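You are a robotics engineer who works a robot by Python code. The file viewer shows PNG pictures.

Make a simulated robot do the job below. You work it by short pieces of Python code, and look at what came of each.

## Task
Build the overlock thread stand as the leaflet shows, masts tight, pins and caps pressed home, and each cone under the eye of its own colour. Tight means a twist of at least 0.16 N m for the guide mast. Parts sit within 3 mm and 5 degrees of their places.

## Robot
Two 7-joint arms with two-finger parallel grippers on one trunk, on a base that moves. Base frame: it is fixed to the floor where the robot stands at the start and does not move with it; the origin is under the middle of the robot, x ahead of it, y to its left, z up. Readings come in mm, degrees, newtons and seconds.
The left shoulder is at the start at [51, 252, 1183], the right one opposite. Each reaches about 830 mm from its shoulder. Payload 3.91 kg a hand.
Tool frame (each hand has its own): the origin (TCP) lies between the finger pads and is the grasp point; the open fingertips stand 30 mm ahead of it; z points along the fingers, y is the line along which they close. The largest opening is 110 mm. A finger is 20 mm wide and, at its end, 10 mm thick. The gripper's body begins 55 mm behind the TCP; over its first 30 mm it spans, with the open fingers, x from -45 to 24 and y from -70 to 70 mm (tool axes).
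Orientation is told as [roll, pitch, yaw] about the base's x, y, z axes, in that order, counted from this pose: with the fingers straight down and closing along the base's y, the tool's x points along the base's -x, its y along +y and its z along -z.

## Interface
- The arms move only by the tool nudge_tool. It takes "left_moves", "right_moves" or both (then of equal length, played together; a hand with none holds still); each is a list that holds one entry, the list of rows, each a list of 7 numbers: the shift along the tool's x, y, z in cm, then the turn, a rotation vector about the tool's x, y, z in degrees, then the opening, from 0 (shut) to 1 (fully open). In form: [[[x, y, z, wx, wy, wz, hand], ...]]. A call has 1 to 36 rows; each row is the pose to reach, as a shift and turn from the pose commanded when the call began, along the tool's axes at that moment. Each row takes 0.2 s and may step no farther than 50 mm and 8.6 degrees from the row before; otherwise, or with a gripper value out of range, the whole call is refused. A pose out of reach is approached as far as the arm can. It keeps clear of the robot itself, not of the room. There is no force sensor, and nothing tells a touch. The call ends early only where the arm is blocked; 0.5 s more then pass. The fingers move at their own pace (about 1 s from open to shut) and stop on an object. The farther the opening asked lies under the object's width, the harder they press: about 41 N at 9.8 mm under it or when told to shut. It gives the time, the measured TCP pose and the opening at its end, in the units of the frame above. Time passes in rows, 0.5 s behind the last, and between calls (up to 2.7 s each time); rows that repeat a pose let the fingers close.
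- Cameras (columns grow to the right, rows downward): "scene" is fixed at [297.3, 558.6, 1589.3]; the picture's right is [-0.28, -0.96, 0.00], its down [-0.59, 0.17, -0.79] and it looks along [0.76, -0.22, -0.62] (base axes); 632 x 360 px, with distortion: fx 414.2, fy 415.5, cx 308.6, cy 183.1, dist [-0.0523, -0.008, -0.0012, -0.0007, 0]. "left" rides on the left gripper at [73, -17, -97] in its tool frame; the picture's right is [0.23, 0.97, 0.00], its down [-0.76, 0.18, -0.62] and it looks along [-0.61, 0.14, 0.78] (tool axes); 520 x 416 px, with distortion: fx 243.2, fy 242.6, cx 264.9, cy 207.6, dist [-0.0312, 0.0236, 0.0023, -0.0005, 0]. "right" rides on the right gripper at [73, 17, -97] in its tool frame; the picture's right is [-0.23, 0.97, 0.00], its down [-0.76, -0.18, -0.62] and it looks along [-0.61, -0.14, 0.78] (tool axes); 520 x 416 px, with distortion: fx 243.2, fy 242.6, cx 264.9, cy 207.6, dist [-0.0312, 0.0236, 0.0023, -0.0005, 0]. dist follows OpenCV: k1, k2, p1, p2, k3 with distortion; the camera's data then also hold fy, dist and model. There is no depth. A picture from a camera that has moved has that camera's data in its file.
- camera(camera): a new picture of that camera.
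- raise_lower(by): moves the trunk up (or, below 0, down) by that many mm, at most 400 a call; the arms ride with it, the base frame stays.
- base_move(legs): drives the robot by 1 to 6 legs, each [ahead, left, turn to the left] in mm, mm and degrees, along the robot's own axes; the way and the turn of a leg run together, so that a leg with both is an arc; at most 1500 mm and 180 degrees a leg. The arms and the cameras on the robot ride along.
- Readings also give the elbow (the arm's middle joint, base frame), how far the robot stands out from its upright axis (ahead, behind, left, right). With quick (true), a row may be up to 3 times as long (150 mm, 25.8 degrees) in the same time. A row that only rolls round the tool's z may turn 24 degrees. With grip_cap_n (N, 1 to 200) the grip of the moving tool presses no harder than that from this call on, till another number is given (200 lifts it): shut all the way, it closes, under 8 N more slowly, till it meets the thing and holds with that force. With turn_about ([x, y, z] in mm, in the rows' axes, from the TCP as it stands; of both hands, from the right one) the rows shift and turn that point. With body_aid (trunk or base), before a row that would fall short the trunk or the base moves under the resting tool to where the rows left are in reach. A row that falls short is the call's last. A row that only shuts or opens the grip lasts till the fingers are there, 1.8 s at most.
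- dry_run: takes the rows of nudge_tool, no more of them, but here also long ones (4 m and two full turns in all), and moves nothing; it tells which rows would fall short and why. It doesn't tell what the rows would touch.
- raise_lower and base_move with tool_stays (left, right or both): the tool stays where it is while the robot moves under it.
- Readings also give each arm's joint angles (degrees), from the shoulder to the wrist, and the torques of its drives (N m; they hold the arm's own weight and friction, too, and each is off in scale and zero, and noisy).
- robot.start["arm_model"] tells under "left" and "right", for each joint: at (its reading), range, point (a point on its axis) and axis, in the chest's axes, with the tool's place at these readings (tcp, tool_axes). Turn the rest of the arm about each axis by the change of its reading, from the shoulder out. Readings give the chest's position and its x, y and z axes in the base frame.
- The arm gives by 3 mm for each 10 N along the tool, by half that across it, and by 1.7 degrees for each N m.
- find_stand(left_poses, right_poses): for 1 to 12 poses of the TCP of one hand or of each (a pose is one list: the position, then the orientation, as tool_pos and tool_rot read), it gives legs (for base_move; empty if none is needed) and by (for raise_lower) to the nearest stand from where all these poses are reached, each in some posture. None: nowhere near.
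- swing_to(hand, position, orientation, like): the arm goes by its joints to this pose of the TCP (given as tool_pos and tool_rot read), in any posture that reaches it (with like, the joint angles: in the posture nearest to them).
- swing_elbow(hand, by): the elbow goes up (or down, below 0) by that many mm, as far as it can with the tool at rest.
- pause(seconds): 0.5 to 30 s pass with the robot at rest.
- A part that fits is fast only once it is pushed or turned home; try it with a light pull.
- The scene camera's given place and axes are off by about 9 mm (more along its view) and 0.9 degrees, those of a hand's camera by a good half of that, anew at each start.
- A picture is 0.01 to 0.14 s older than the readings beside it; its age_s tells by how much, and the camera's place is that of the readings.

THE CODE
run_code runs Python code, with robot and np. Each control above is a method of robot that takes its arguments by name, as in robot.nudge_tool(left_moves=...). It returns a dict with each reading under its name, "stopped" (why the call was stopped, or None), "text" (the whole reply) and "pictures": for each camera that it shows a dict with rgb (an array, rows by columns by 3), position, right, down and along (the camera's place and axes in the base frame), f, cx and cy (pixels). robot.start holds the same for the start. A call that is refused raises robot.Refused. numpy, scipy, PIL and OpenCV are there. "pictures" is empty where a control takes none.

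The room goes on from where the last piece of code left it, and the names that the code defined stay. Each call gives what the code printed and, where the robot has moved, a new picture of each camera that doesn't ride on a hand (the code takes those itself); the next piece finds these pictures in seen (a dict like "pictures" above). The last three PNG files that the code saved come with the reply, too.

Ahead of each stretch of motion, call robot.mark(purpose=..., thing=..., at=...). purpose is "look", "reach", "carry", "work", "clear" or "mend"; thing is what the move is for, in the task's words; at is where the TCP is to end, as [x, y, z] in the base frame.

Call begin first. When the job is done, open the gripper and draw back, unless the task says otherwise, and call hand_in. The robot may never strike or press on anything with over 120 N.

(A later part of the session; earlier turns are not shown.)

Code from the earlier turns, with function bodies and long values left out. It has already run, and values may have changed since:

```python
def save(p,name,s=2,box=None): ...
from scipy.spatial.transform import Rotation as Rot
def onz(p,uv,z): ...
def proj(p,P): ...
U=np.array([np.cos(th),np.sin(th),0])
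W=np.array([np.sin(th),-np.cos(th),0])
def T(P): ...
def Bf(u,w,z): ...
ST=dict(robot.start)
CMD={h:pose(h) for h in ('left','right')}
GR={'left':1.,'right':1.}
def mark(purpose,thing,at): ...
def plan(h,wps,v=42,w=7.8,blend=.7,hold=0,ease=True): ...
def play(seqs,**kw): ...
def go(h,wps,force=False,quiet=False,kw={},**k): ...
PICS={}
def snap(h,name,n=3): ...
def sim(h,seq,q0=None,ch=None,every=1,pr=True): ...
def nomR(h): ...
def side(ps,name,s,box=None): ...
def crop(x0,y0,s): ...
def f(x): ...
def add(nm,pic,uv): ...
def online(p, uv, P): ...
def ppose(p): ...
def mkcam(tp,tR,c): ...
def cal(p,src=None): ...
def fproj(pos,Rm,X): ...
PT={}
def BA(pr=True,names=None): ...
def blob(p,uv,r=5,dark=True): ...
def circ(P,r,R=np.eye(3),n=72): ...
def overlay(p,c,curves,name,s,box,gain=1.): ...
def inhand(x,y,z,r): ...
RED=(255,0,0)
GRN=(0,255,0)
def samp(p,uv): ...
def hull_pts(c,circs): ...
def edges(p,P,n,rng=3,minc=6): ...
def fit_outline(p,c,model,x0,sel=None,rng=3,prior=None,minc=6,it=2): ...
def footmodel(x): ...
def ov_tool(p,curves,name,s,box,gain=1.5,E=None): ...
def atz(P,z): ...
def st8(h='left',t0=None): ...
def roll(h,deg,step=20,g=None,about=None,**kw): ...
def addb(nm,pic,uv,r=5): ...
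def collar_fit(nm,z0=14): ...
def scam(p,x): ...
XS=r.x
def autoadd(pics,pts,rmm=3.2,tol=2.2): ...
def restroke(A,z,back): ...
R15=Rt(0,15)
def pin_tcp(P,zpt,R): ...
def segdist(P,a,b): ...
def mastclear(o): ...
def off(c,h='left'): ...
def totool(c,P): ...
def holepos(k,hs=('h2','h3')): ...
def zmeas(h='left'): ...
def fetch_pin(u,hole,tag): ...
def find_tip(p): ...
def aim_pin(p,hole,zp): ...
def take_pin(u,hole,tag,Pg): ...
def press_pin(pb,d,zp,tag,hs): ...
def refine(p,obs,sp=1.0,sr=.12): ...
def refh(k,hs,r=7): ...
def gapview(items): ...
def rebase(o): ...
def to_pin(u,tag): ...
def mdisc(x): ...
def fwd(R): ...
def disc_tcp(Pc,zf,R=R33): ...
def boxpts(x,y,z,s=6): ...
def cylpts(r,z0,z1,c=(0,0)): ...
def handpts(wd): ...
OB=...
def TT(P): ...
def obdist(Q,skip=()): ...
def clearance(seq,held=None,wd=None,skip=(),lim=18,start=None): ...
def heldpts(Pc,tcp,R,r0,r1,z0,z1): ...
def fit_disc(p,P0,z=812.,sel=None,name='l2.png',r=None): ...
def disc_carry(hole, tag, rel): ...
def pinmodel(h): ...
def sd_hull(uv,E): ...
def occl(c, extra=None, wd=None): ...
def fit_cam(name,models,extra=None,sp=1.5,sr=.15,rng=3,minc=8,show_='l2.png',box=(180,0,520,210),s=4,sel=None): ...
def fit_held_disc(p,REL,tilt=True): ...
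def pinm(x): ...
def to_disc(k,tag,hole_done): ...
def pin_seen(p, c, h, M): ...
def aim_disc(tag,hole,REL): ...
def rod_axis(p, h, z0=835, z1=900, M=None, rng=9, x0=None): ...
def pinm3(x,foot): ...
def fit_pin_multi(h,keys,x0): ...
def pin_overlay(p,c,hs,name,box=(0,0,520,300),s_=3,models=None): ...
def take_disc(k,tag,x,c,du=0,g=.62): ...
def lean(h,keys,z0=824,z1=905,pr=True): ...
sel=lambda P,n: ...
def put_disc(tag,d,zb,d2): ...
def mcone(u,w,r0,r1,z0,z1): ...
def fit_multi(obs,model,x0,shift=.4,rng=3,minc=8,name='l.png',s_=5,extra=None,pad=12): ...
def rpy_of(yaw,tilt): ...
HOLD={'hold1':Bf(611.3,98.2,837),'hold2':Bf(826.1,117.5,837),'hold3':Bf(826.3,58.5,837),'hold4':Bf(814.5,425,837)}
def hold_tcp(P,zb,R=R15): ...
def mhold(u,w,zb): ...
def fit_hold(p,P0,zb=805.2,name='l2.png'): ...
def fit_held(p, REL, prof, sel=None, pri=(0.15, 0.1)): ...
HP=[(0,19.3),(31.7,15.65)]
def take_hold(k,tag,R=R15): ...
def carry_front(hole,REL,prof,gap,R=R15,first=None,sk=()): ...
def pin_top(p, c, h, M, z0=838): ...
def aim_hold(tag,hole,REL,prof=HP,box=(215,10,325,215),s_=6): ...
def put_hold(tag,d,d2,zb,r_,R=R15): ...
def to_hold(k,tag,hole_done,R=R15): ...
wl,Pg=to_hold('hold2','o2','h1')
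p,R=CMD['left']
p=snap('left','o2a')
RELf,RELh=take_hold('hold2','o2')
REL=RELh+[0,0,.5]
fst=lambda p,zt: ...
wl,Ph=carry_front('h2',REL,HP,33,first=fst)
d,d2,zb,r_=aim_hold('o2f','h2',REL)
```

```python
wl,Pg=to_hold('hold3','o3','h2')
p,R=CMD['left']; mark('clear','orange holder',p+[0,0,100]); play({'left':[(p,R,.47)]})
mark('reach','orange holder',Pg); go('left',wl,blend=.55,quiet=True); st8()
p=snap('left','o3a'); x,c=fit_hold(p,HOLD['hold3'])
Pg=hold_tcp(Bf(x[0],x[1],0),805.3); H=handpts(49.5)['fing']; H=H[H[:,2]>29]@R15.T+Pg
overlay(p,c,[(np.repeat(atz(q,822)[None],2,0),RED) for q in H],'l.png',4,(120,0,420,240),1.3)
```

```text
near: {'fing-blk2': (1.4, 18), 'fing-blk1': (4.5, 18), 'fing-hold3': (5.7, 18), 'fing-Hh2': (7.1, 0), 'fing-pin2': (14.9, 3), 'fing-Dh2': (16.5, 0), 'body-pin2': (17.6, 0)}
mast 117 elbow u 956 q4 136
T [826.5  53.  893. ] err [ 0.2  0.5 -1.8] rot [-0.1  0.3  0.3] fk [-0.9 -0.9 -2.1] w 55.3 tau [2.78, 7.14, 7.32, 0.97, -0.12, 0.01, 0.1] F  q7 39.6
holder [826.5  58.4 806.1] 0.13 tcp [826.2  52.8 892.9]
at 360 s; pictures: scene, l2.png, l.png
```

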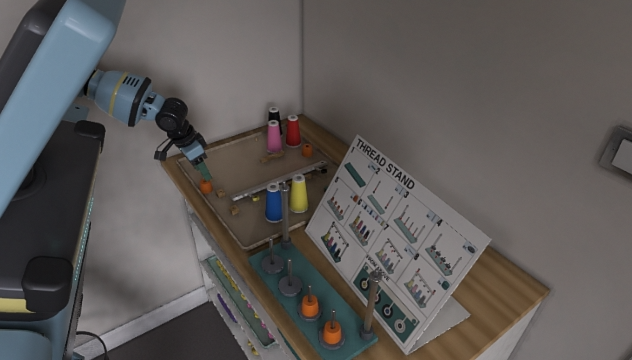

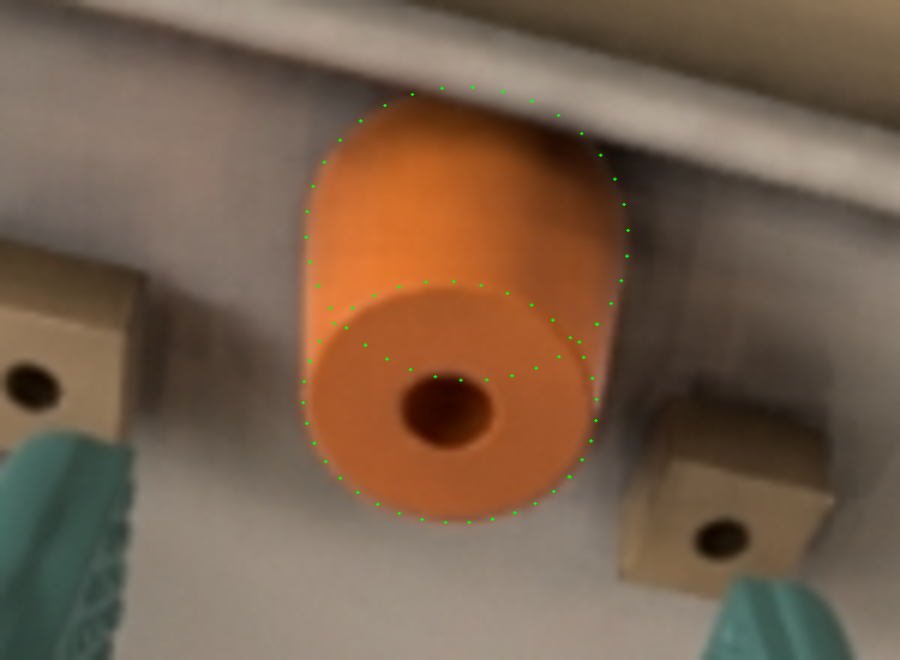

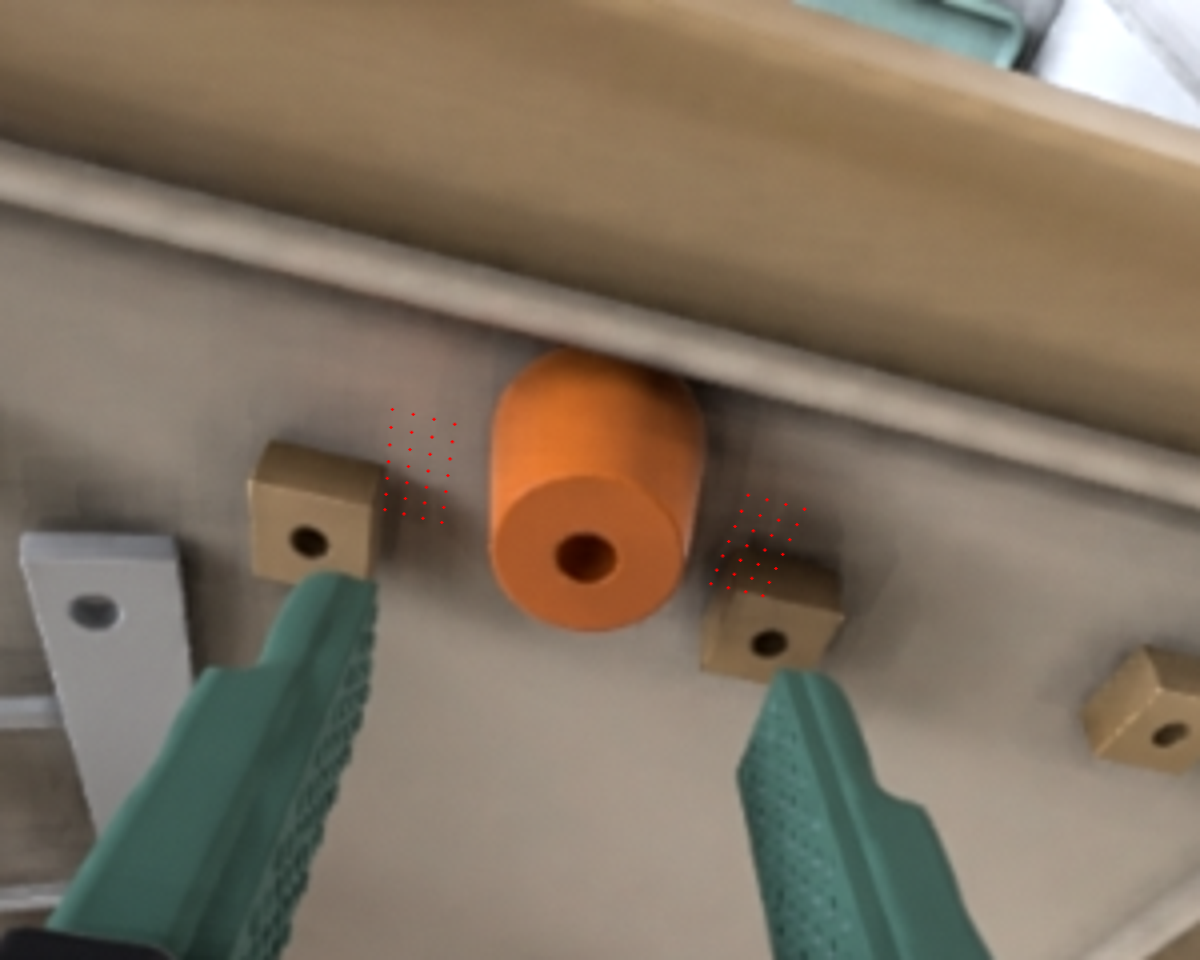

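```python
def take_hold(k,tag,R=R15,dp=np.zeros(3)):
    p=snap('left',tag+'b'); x,c=fit_hold(p,HOLD[k],name=None); HOLD[k]=Bf(x[0],x[1],837)
    Pg=hold_tcp(HOLD[k],805.3,R)+dp; o=off(c)
    mark('reach','orange holder',Pg); t0=np.array(ST['left_joint torques'])
    go('left',[(Pg+o,R,.45,15)],quiet=True); st8(t0=t0)
    p=snap('left',tag+'d'); x,c=fit_hold(p,HOLD[k],name=None); rel=Bf(*x)-c['tp']; r=np.array([rel@R[:,1],rel@fwd(R),rel[2]]); print('holder-tcp',r)
    assert abs(r[0])<4 and 2<r[1]<11 and -50<r[2]<-41, 'not at the grasp'
    REL=c['tR'].T@rel; REL[1]=0
    play({'left':[(*CMD['left'],.2)]},grip_cap_n=30); print('width',ST['left_width']); assert 30<ST['left_width']<37
    p=snap('left',tag+'e'); r_,n,mm=fit_held(p,REL,HP); print('REL floor',REL,'held',r_,n)
    overlay(p,cal(p),[(q,GRN) for q in mm],'l3.png',6,(200,95,330,215),1.3); OB.pop(k,None); return REL,r_
RELf,RELh=take_hold('hold3','o3',dp=-1.5*W+[0,0,2.5]); REL=.5*(RELh+RELf)
def carry_front(hole,REL,prof,gap,R=R15,first=None,sk=(),aim=(-1.3,-2.2)):
    p,_=CMD['left']; rel=R@REL; u0,w0,_=T(p)
    Ph=atz(PT[hole]+aim[0]*U+aim[1]*W,912.4+gap)-rel; uh,wh,zh=T(Ph); zt=max(zh,912.4+26-rel[2])
    wl=first(p,zt) if first else [(p+[0,0,40],R,None,22)]
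    wl+=[(Bf(540,wh+6,zt+2),R)]
    if uh<420: wl+=[(Bf(480,wh,zt+2),R),(Ph+40*U+[0,0,2],R)]
    else: wl+=[(Bf(485,wh+1,zt+2),R)]
    wl+=[(Ph,R,None,25)]
    hd=heldpts(p+rel,p,R,prof[0][1],prof[-1][1],p[2]+rel[2],p[2]+rel[2]+prof[-1][0])
    seq=plan('left',wl,blend=.6); clearance(seq,held=hd,wd=ST['left_width'],skip=sk); o=sim('left',seq,pr=False); print('mast',round(mastclear(o)),'elbow u',round(max(T(x[2][3])[0] for x in o)),'q4',round(max(x[0][3] for x in o)),'e',round(max(x[1] for x in o),1))
    return wl,Ph
wl,Ph=carry_front('h3',REL,HP,33,first=fst)
mark('carry','orange holder',atz(Ph,871)); go('left',wl,blend=.6,quiet=True); st8()
d,d2,zb,r_=aim_hold('o3f','h3',REL); print(T(d)-T([0,0,0]),T(d2)-T([0,0,0]))
```

```text
holder [826.5  58.5 806. ] 0.13 tcp [826.2  52.8 892.9]
T [827.   50.9 852.3] err [ 0.4  0.3 -1.9] rot [ 0.   0.3 -0.2] fk [-1.7 -0.9 -1.5] w 49.4 tau [2.88, 7.96, 6.47, 0.69, -0.02, 0.16, 0.06] F [-0.2 -0.  -0.2] q7 42.9
holder [827.3  58.4 804.5] 0.13 tcp [826.6  51.  852.4]
holder-tcp [  0.7   7.3 -47.9]
width 32.0
held [-0.2  0.   0.3 -0.4 -0.3] 0.12 116
REL floor [ 5.2  0.  48.2] held [ 5.1 -0.2 47.9] [-0.2  0.  -1. ]
near: {'fing-blk2': (10.2, 0), 'held-blk2': (13.1, 0), 'fing-blk1': (15.3, 0)}
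mast 169 elbow u 953 q4 133 e 0.0
T [365.2  56.6 995. ] err [1.8 0.5 1.9] rot [0.  0.3 0.3] fk [ 0.8 -0.2  1.4] w 32.0 tau [17.55, 1.27, 8.21, 1.33, -0.23, -0.02, 0.06] F  q7 99.6
held [-0.6  1.2  0.2 -4.4 -1.1] 0.14 147
h3 disc [364.7  66.5] 0.15 top [364.7  63.5] 0.18
REL [ 4.  -0.7 48.2] bottom [364.3  65.5 947.2] tcp [365.2  56.9 994.8]
[ 0.5 -2.   0. ] [-0.  3.  0.]
at 366 s; pictures: scene, l3.png, l.png
```

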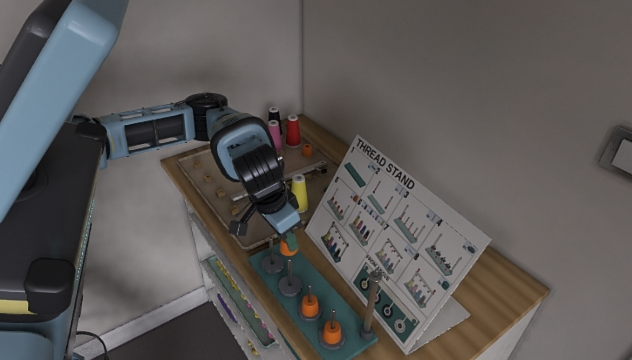

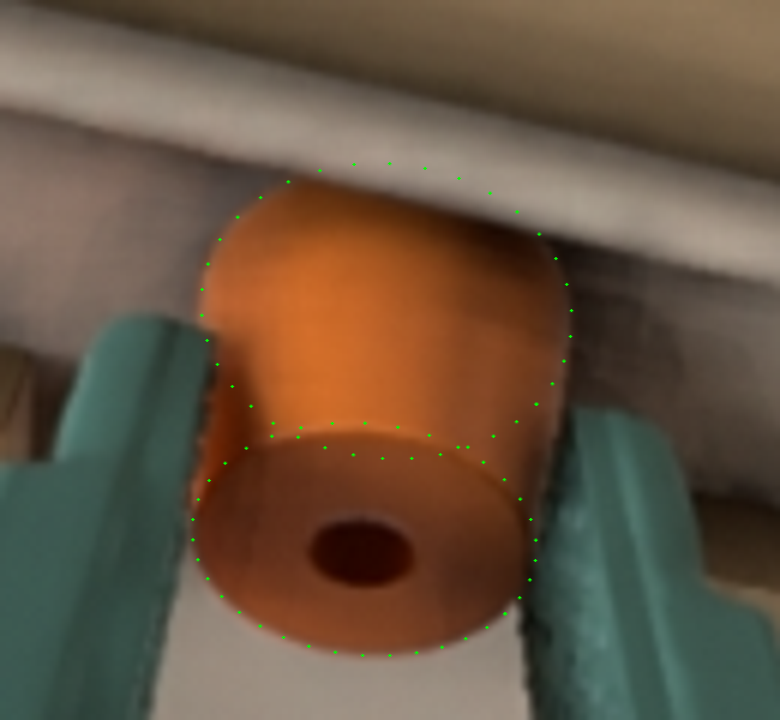

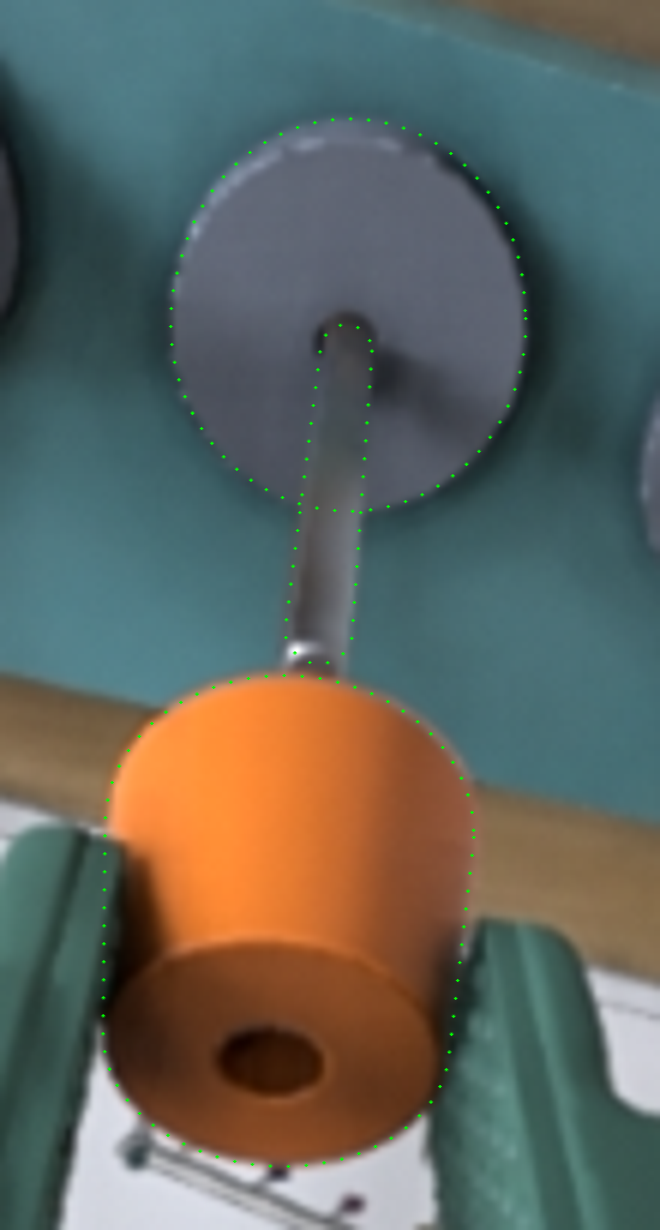

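```python
def hl(k,uv):
    p=PICS[k]; c=cal(p); return T(onz(c,blob(p,uv,3,dark=False),912.4))[:2]
cr=crop(215,10,6)
a=hl('o1f',cr(323,588))-[204.6,63.2]; b=hl('o2f',cr(303,605))-[285.7,64.4]; print(a,b); HLO=(a+b)/2
t=hl('o3f',cr(303,652))-HLO; print(t)
```

```text
[-1.9 -1.7] [-2.6 -1.4]
[364.9  67. ]
at 366 s; pictures: none, as the robot has not moved
```

```python
put_hold('o3',.4*U+1.7*W,-.3*W,zb,r_)
```

```text
T [363.8  59.1 950.2] err [0.1 1.3 0.3] rot [0.  0.3 0.2] fk [-0.3  1.   1.1] w 32.0 tau [17.44, 0.78, 7.94, 1.96, -0.25, -0.08, 0.08] F [ 0.1 -0.3  0.2] q7 98.8
held [ 0.3 -0.5  0.1 -3.1 -0.3] 0.14 150
e 1.7 0.6 moved in hand [ 0.5  0.3 -0.3]
T [364.4  58.9 875.2] err [0.6 1.3 3.7] rot [-0.   0.1  0.4] fk [0.6 1.4 0.7] w 32.0 tau [15.18, 0.19, 6.85, 2.09, -0.14, 0.59, 0.13] F [-3.1 -0.  -5.5] q7 98.6
at 369 s; pictures: scene, l3.png, l.png
```

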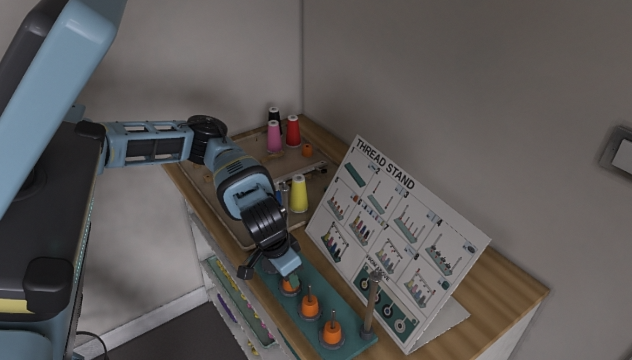

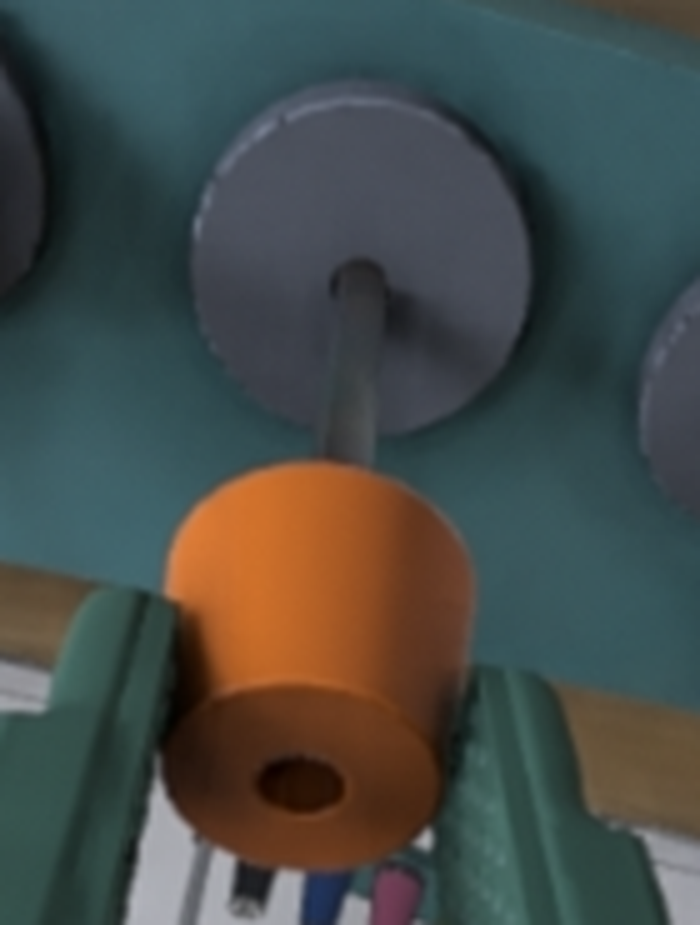

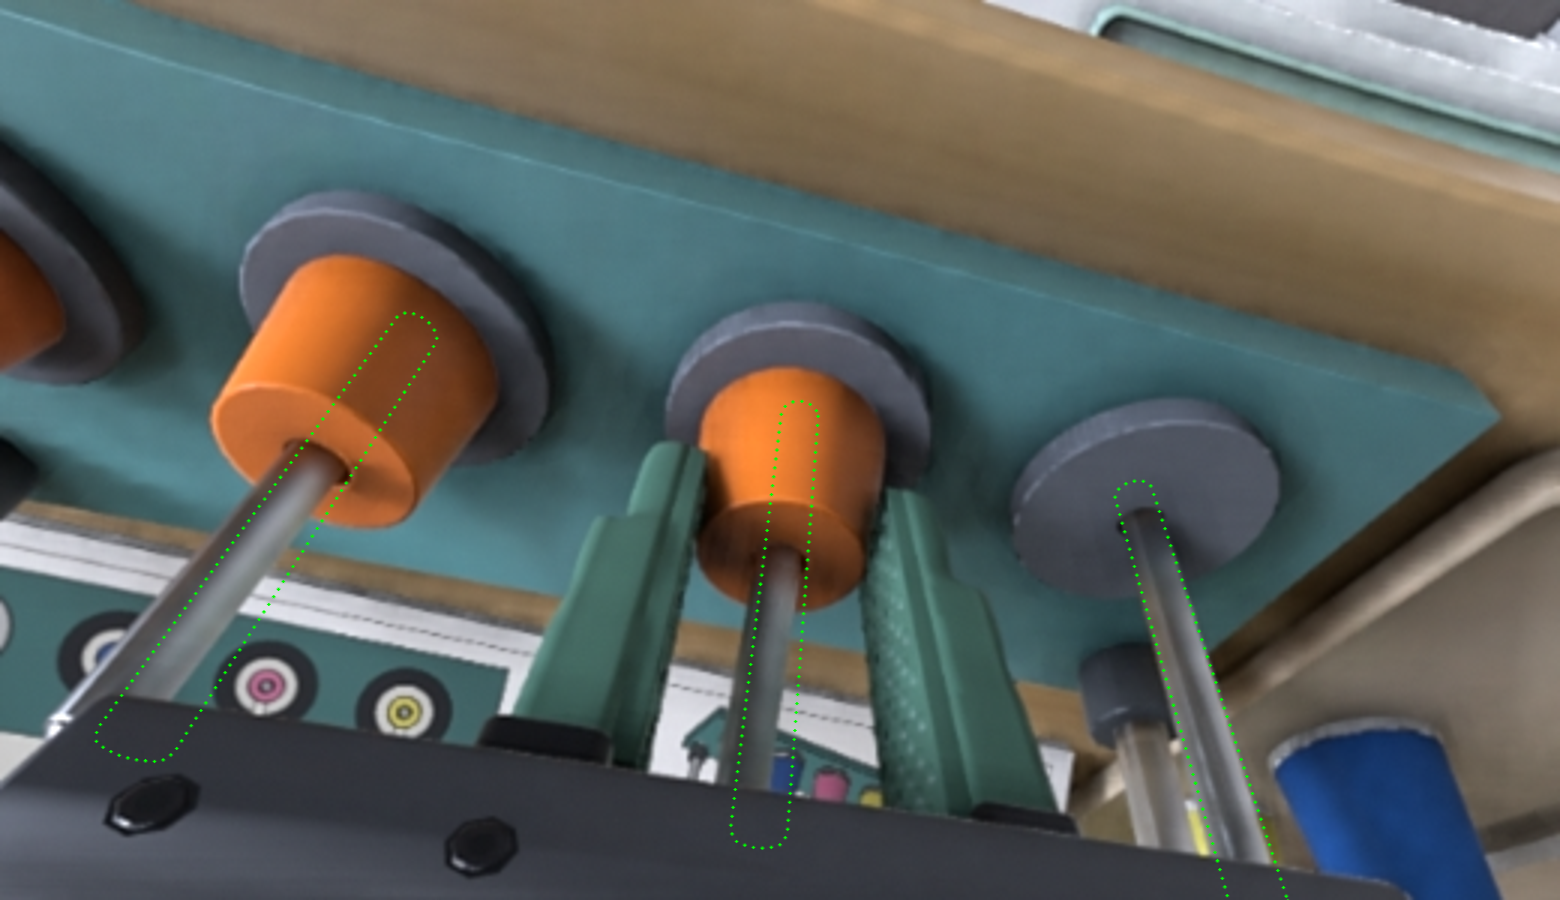

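```python
for k in ['p2','p3','p4','p5','p6','p7','p8','p9','p10','p11','p12','q2b','q2c','q2d','q2e','q3b','q3c','q3d','q3e','q4b','q4c','q4d','q4e']:
    p=PICS[k]; print(k,'cmd',T(p['cmd'][0]),'tcp',T(ppose(p)[0]),'dz %.1f'%(ppose(p)[0][2]-p['cmd'][0][2]),'w',p['width'])
side([PICS[k] for k in ['p5','p6','p7','p8','p9','p10','p11','p12']],'l.png',8,(256,85,284,135))
```

```text
p2 cmd [688.2  78.7 899.7] tcp [688.2  78.9 900.9] dz 1.3 w 28.8
p3 cmd [688.2  78.7 899.7] tcp [688.5  78.9 900.9] dz 1.3 w 7.2
p4 cmd [688.2  78.7 949.7] tcp [686.6  77.5 951.6] dz 1.9 w 7.2
p5 cmd [204.7  70.6 918.8] tcp [206.1  69.8 919.5] dz 0.7 w 7.2
p6 cmd [204.2  62.7 919.3] tcp [203.7  62.3 918.8] dz -0.5 w 7.2
p7 cmd [204.2  62.7 910.8] tcp [203.9  62.6 911.4] dz 0.6 w 7.2
p8 cmd [205.4  62.  903. ] tcp [204.3  62.1 905.6] dz 2.6 w 7.2
p9 cmd [205.4  62.  896. ] tcp [205.   61.1 900.4] dz 4.4 w 7.2
p10 cmd [205.4  62.  891. ] tcp [204.7  61.2 899.1] dz 8.1 w 7.2
p11 cmd [205.4  62.  887.5] tcp [204.5  61.1 899. ] dz 11.5 w 7.2
p12 cmd [205.4  62.  900.3] tcp [205.1  61.4 899.4] dz -0.9 w 7.2
q2b cmd [284.5  65.2 920.4] tcp [282.5  63.7 923.6] dz 3.1 w 7.1
q2c cmd [286.9  64.1 899.3] tcp [285.1  62.4 905.3] dz 6.0 w 7.1
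q2d cmd [286.9  64.1 887.3] tcp [285.3  62.4 901.5] dz 14.2 w 7.1
q2e cmd [286.9  64.1 898.3] tcp [285.6  63.  901.5] dz 3.2 w 7.1
q3b cmd [364.6  65.2 915.6] tcp [364.   66.5 915.7] dz 0.2 w 7.1
q3c cmd [365.1  63.4 897.4] tcp [365.1  64.8 900.1] dz 2.7 w 7.1
q3d cmd [365.1  63.4 885.4] tcp [365.   65.5 894.7] dz 9.3 w 7.1
q3e cmd [365.1  63.4 896.4] tcp [364.6  65.9 894.9] dz -1.5 w 7.1
q4b cmd [444.6  65.2 915.8] tcp [446.2  65.4 914.9] dz -0.9 w 7.3
q4c cmd [444.3  65.5 898.7] tcp [445.6  65.1 900.8] dz 2.1 w 7.3
q4d cmd [444.3  65.5 886.7] tcp [445.2  64.4 895.8] dz 9.1 w 7.3
q4e cmd [444.3  65.5 897.7] tcp [445.5  65.2 896.1] dz -1.6 w 7.3
at 369 s; pictures: l.png
```

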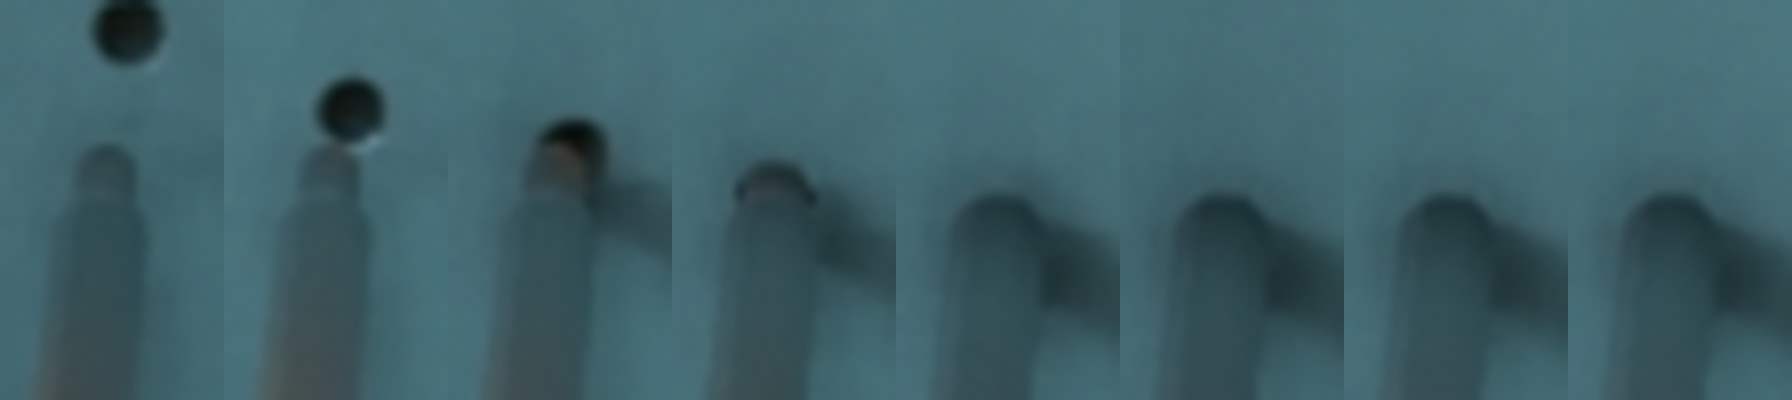

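```python
p,R=CMD['left']; up,wp,_=T(p); OB['Hh3']=(*T(PT['h3'])[:2],19.5,16,825,857.5)
mark('clear','orange holder',Bf(up,wp-5,972)); play({'left':[(p,R,.47)]})
go('left',[(p+[0,0,28],R15,.47,24),(Bf(up,wp-4,968),R15,.47,38)],blend=.4,quiet=True); st8()
p=snap('left','o3i',5); c=cal(p); s=snap('scene','s372',6); cs=scam(s,XS)
pin_overlay(p,c,['h1','h2','h3','h4'],'l.png',(0,0,480,200),3.6)
overlay(s,cs,[(circ(atz(PT[h],912.4),4),RED) for h in ['h1','h2','h3','h4']],'s.png',9,(255,225,360,355),1.6)
```

```text
T [364.4  52.8 968.8] err [ 0.6 -0.8  0.8] rot [-0.   0.1  0.3] fk [ 1.5  0.6 -0.3] w 52.0 tau [17.8, 0.51, 7.82, 1.42, -0.23, -0.14, 0.14] F  q7 99.8
at 371 s; pictures: scene, l.png, s.png
```

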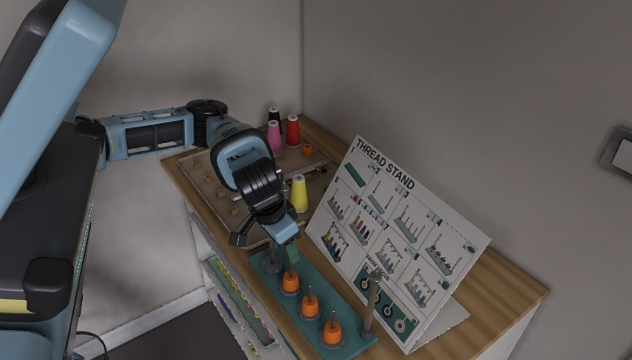

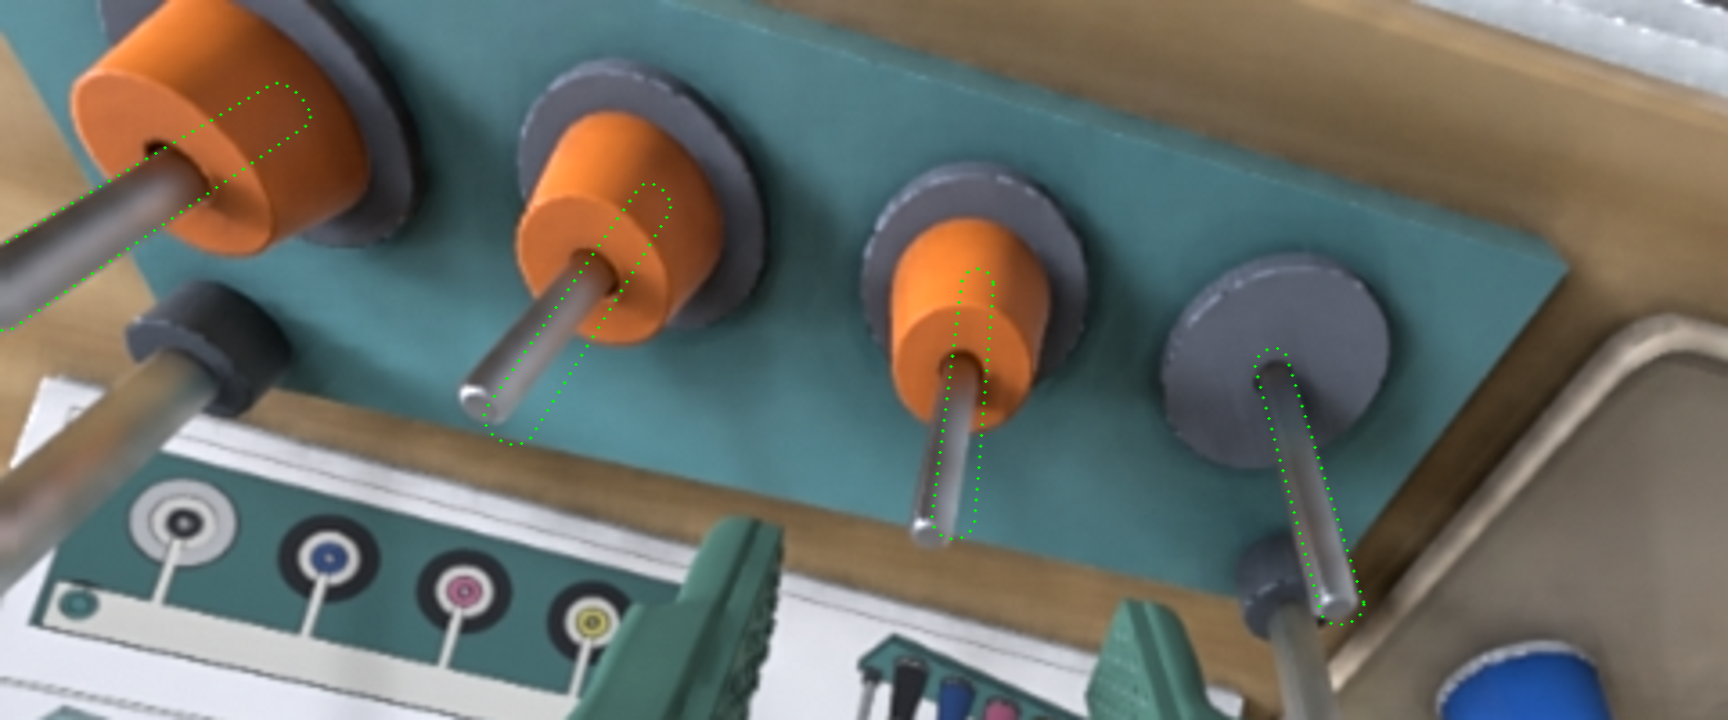

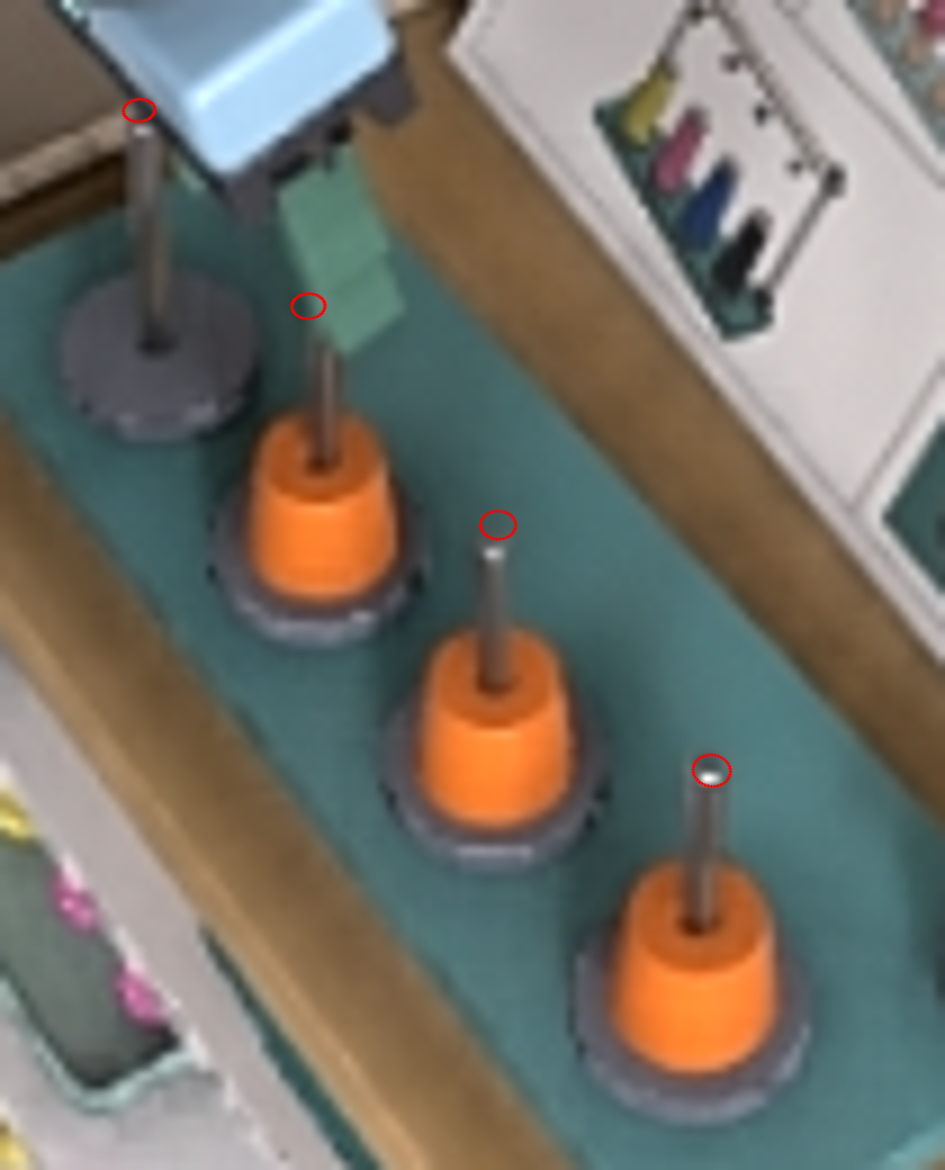

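```python
p=PICS['o3i']; c=cal(p); cr=crop(0,0,3.6); M=occl(c)
sel=lambda P,n:~M[np.clip(P[:,1].round().astype(int),0,415),np.clip(P[:,0].round().astype(int),0,519)]&(P[:,1]>4)&(P[:,0]<515)&(P[:,0]>4)
def pin_top2(p,c,h,t0,z0=865):
    u,w,_=T(PT[h]); M=occl(c); sel=lambda P,n:~M[np.clip(P[:,1].round().astype(int),0,415),np.clip(P[:,0].round().astype(int),0,519)]&(P[:,1]>4)&(P[:,0]<515)&(P[:,0]>4)
    md=lambda y:[circ(Bf(y[0],y[1],824.8),27.8),circ(Bf(y[0],y[1],818.0),27.8)]
    f,res,E=fit_outline(p,c,md,[u,w+.5],sel=lambda P,n:sel(P,n)&(n[:,1]<.3),rng=3,it=3)
    def mp(y):
        A=Bf(f[0],f[1],817.4);B=Bf(y[0],y[1],912.4);a=(B-A)/np.linalg.norm(B-A); return [circ(A+a*42,4),circ(B-1.5*a,4),circ(B-.4*a,3.5),circ(B,2.5)]
    a=proj(c,Bf(f[0],f[1],z0+8))[0]; b=proj(c,Bf(*t0,912))[0]
    t,r2,E=fit_outline(p,c,mp,t0,sel=lambda P,n:sel(P,n)&((P-a)@(b-a)>0),rng=1.8,it=2); print(h,'disc',f.round(2),round(res,2),'top',t.round(2),round(r2,2)); return f,t,[md(f),mp(t)]
ms=[];TOP={}
for h,uv in [('h2',(483,401)),('h3',(930,531)),('h4',(1333,604))]:
    t0=T(onz(c,cr(*uv),912))[:2]; f,t,m=pin_top2(p,c,h,t0); ms+=m; TOP[h]=(f,t); print(t0)
pin_overlay(p,c,None,'l.png',(100,0,420,200),5,ms)
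```

```text
h2 disc [283.3  68.1] 0.3 top [281.4  61.7] 0.23
[282.   60.9]
h3 disc [363.8  65.9] 0.14 top [361.3  68.8] 0.27
[360.8  68. ]
h4 disc [443.7  65.7] 0.12 top [442.1  64.3] 0.37
[441.   63.9]
at 371 s; pictures: l.png
```

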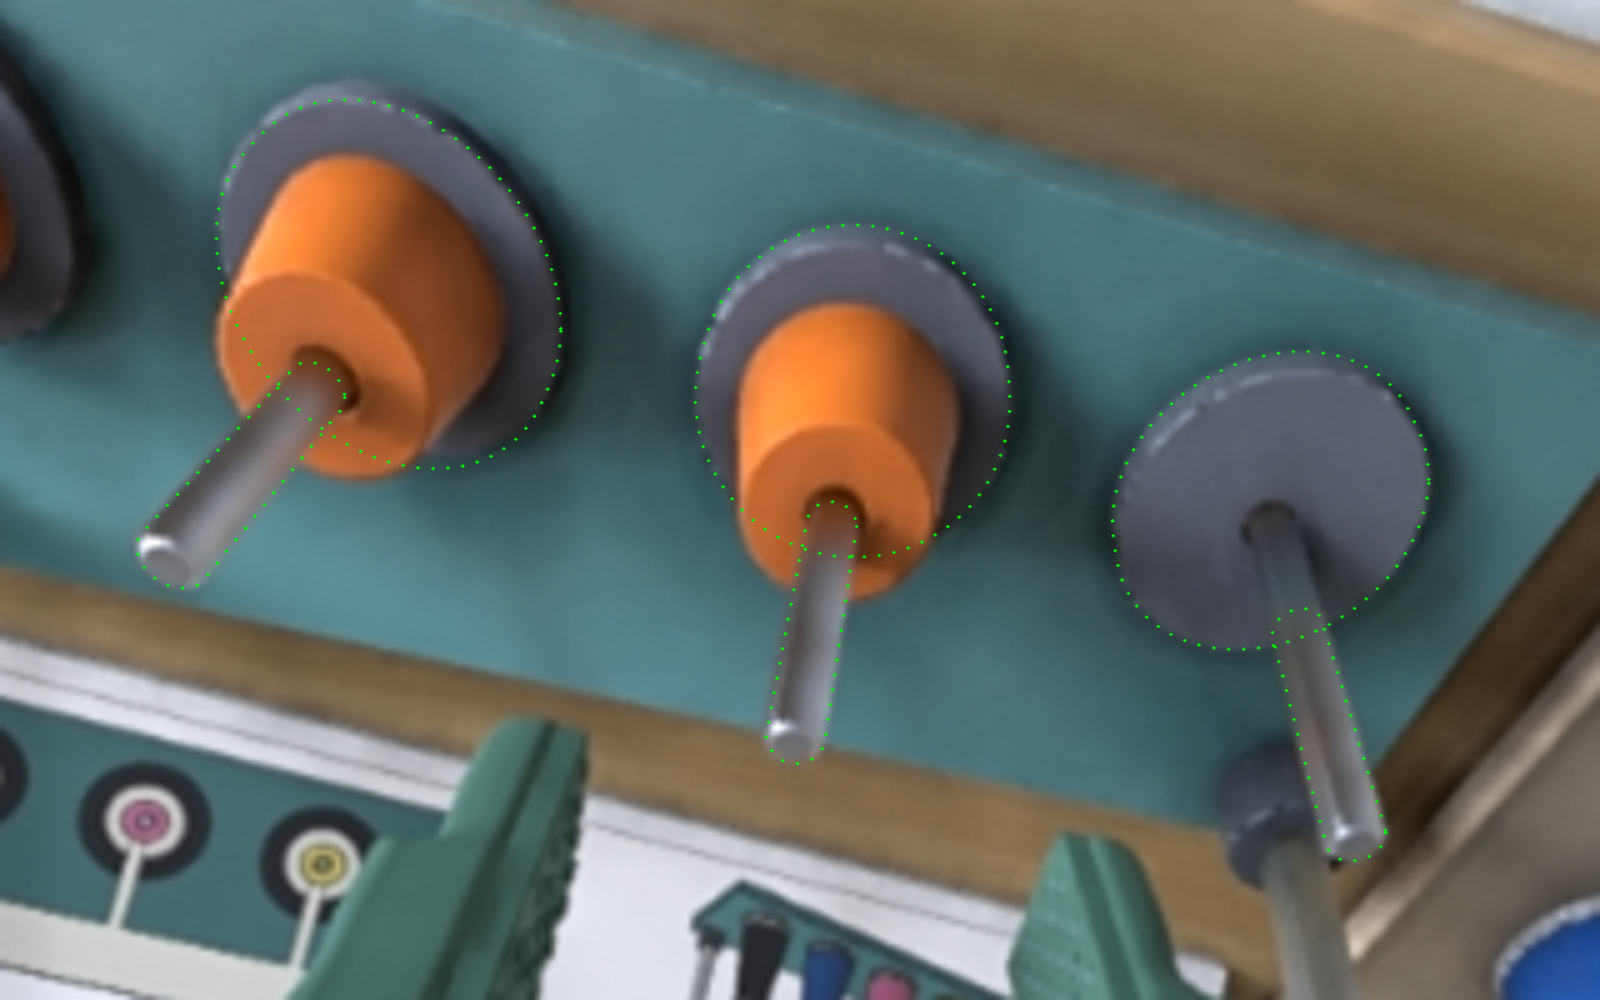

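```python
def right_pin(h,tag,lw,o):
    p,R=CMD['left']; F=atz(PT[h],817.4); Pg=atz(F-5*W,921)
    Rl=Rot.from_rotvec(np.cross([0,0,1.],W)*lw/95); P1=F+Rl.apply(Pg-F); R1=Rl.as_matrix()@R15
    mark('mend','pin',Pg)
    wl=[(atz(p,962),R15,.3,25)] if p[2]<950 else []
    wl+=[(atz(P1+o,964),R1,.3,30),(P1+o,R1,.27,16)]
    clearance(plan('left',wl,blend=.4))
    go('left',wl,blend=.4,quiet=True); st8(); t0=np.array(ST['left_joint torques'])
    p=snap('left',tag+'a'); c=cal(p); o=off(c); print('off',T(o)-T([0,0,0]))
    pin_overlay(p,c,[h],'l2.png',(180,30,360,250),4)
    return Pg,P1,R1,o,t0
Pg,P1,R1,o,t0=right_pin('h2','r2',-4.1,-.8*U+0*W)
p=PICS['r2a']; c=cal(p); f,t,m=pin_top2(p,c,'h2',[281.6,61.7]); pin_overlay(p,c,None,'l.png',(180,30,360,250),4,m)
```

```text
near: {'fing-pin2': (8.1, 6)}
T [283.9  58.2 921.4] err [0.1 1.8 0.7] rot [0.2 0.2 0.2] fk [ 0.6  2.5 -0.4] w 30.2 tau [18.47, -0.31, 8.11, 1.92, -0.23, -0.08, 0.1] F  q7 100.5
off [ 0.1 -2.  -0.2]
h2 disc [284.3  66.5] 0.19 top [280.9  58.2] 0.14
at 373 s; pictures: scene, l2.png, l.png
```

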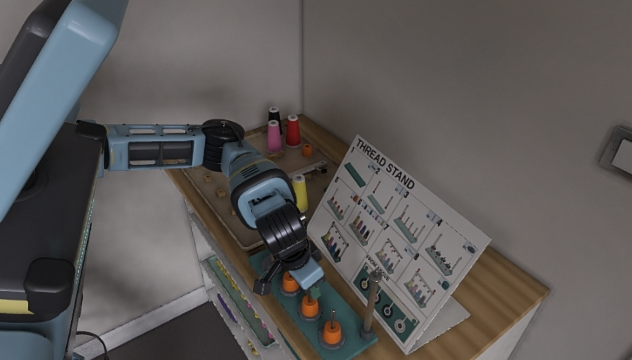

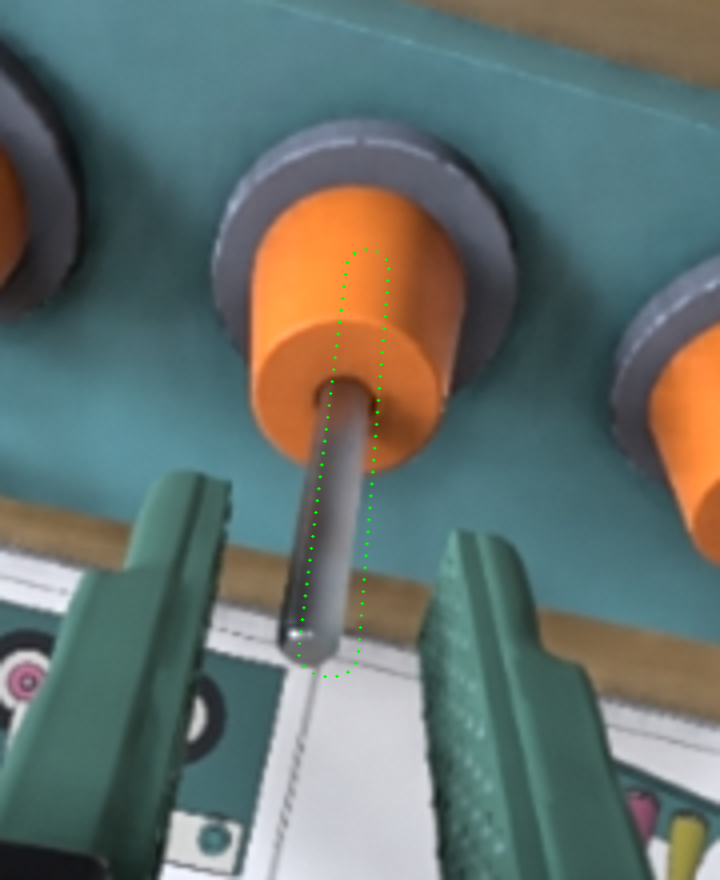

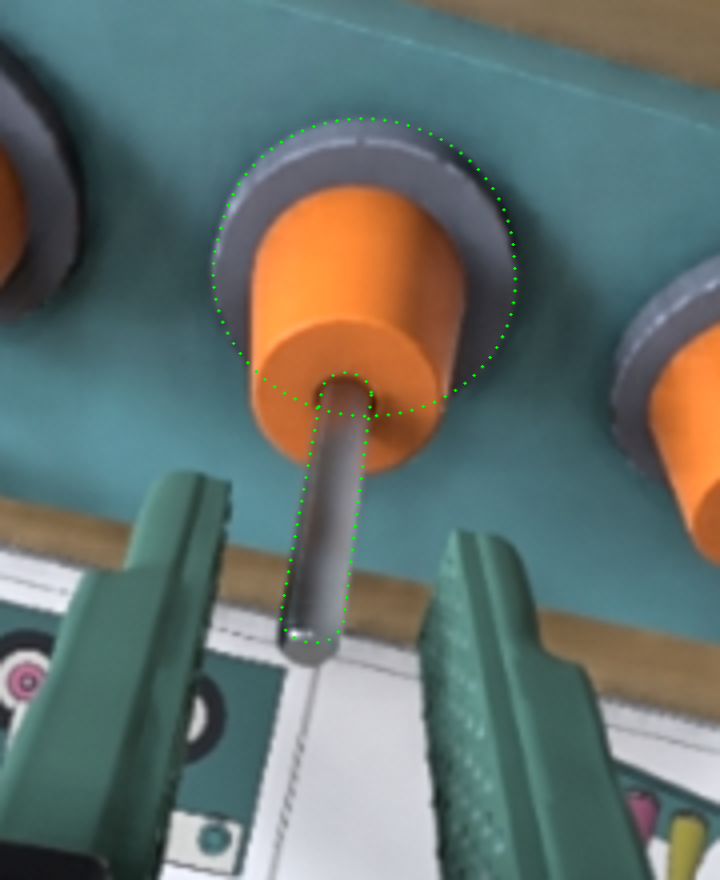

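```python
def right_pin2(h,tag,Pg,P1,du,t0):
    play({'left':[(*CMD['left'],0)]},grip_cap_n=30); print('w',ST['left_width'])
    Q=CMD['left'][0]+(Pg-P1)+du*U
    go('left',[(Q-[0,0,1.5],R15,0,2.5),(Q-[0,0,7],R15,0,3)],blend=0,quiet=True); st8(t0=t0)
    p=snap('left',tag+'b'); pin_overlay(p,cal(p),[h],'l.png',(180,30,360,250),4)
right_pin2('h2','r2',Pg,P1,.6,t0)
```

```text
w 7.0
T [283.2  62.6 920.3] err [-1.1  1.8  6.3] rot [ 0.1 -0.1  0. ] fk [-0.1  1.   6.8] w 7.0 tau [12.85, -0.4, 4.3, 0.76, 0.1, 0.53, 0.16] F [ -3.    1.3 -13.7] q7 98.5
at 376 s; pictures: scene, l.png
```

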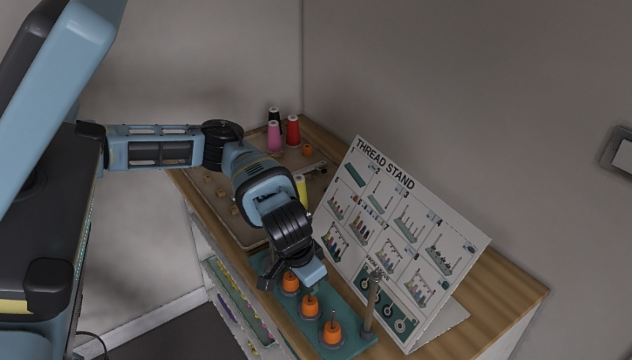

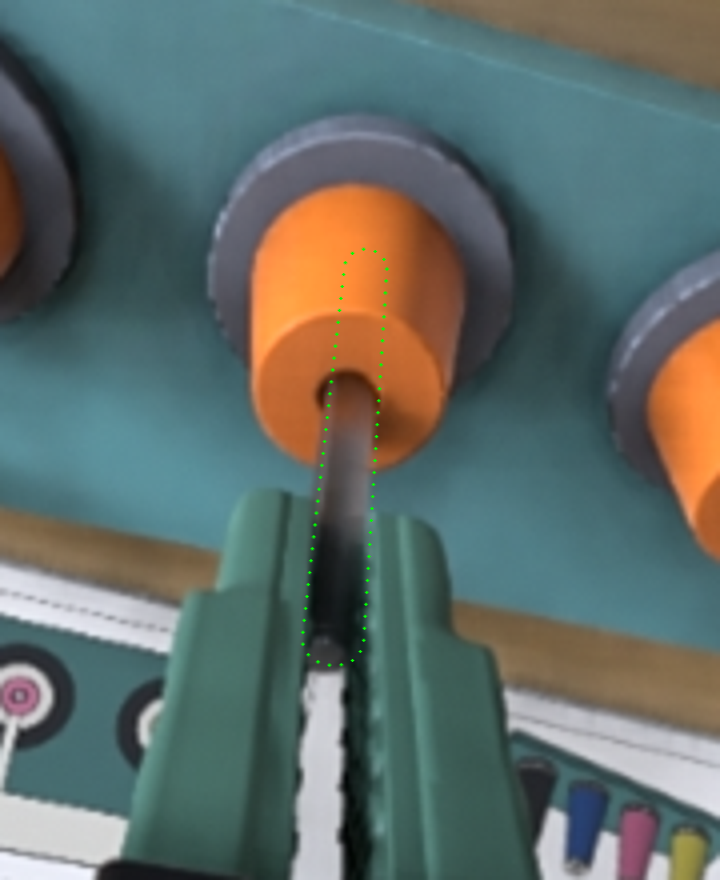

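```python
p,R=CMD['left']; play({'left':[(p+[0,0,6]+.4*U,R,0),(p+[0,0,6]+.4*U,R,.28)]})
Pg,P1,R1,o,t0=right_pin('h3','r3',3.0,-.6*U-.8*W)
```

```text
near: {'fing-pin3': (8.3, 8), 'fing-pin2': (9.3, 1)}
T [366.   63.5 922.7] err [2.1 0.3 1.6] rot [0.2 0.1 0.1] fk [0.6 0.5 1.4] w 29.9 tau [17.51, 1.09, 7.92, 2.08, -0.22, -0.09, 0.08] F  q7 96.6
off [-1.6 -0.9 -1.5]
at 378 s; pictures: scene, l2.png
```

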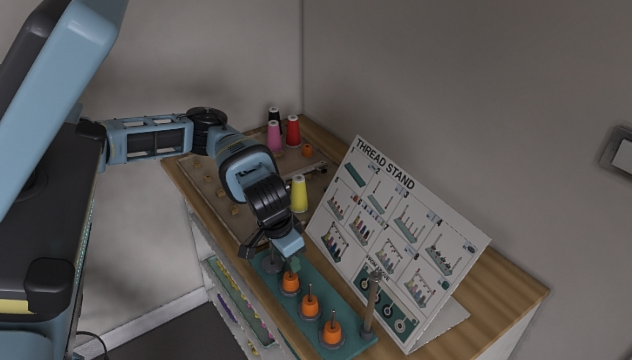

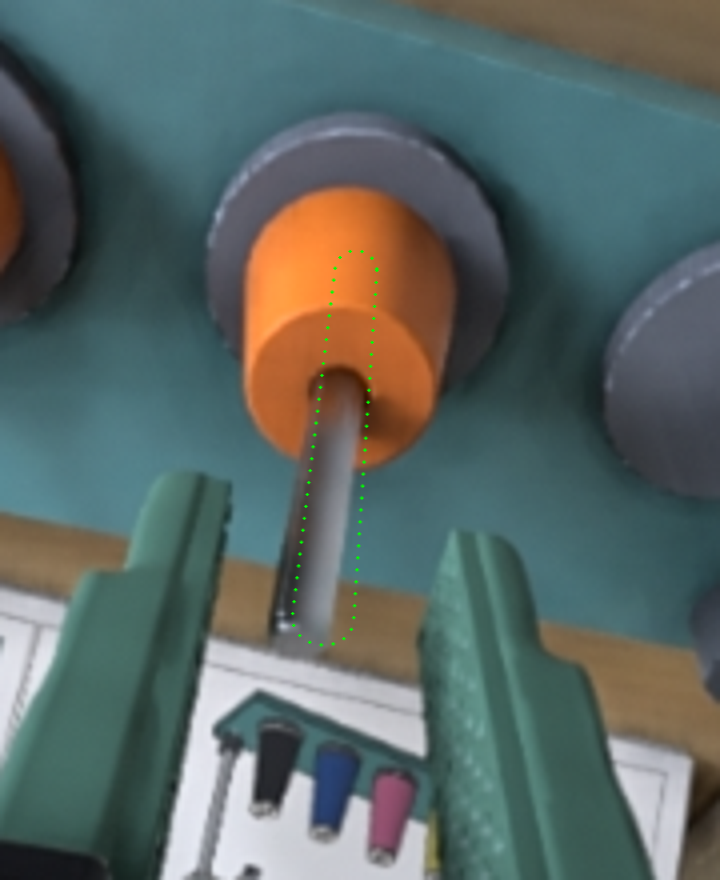

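```python
right_pin2('h3','r3',Pg,P1,0.,t0)
```

```text
w 7.0
T [364.2  61.2 922.2] err [0.2 1.3 8.2] rot [-0.1 -0.   0.2] fk [0.1 0.3 9. ] w 7.0 tau [10.05, 0.31, 2.69, 0.88, 0.28, 0.65, 0.17] F [ -3.7   1.4 -18.6] q7 98.1
at 381 s; pictures: scene, l.png
```

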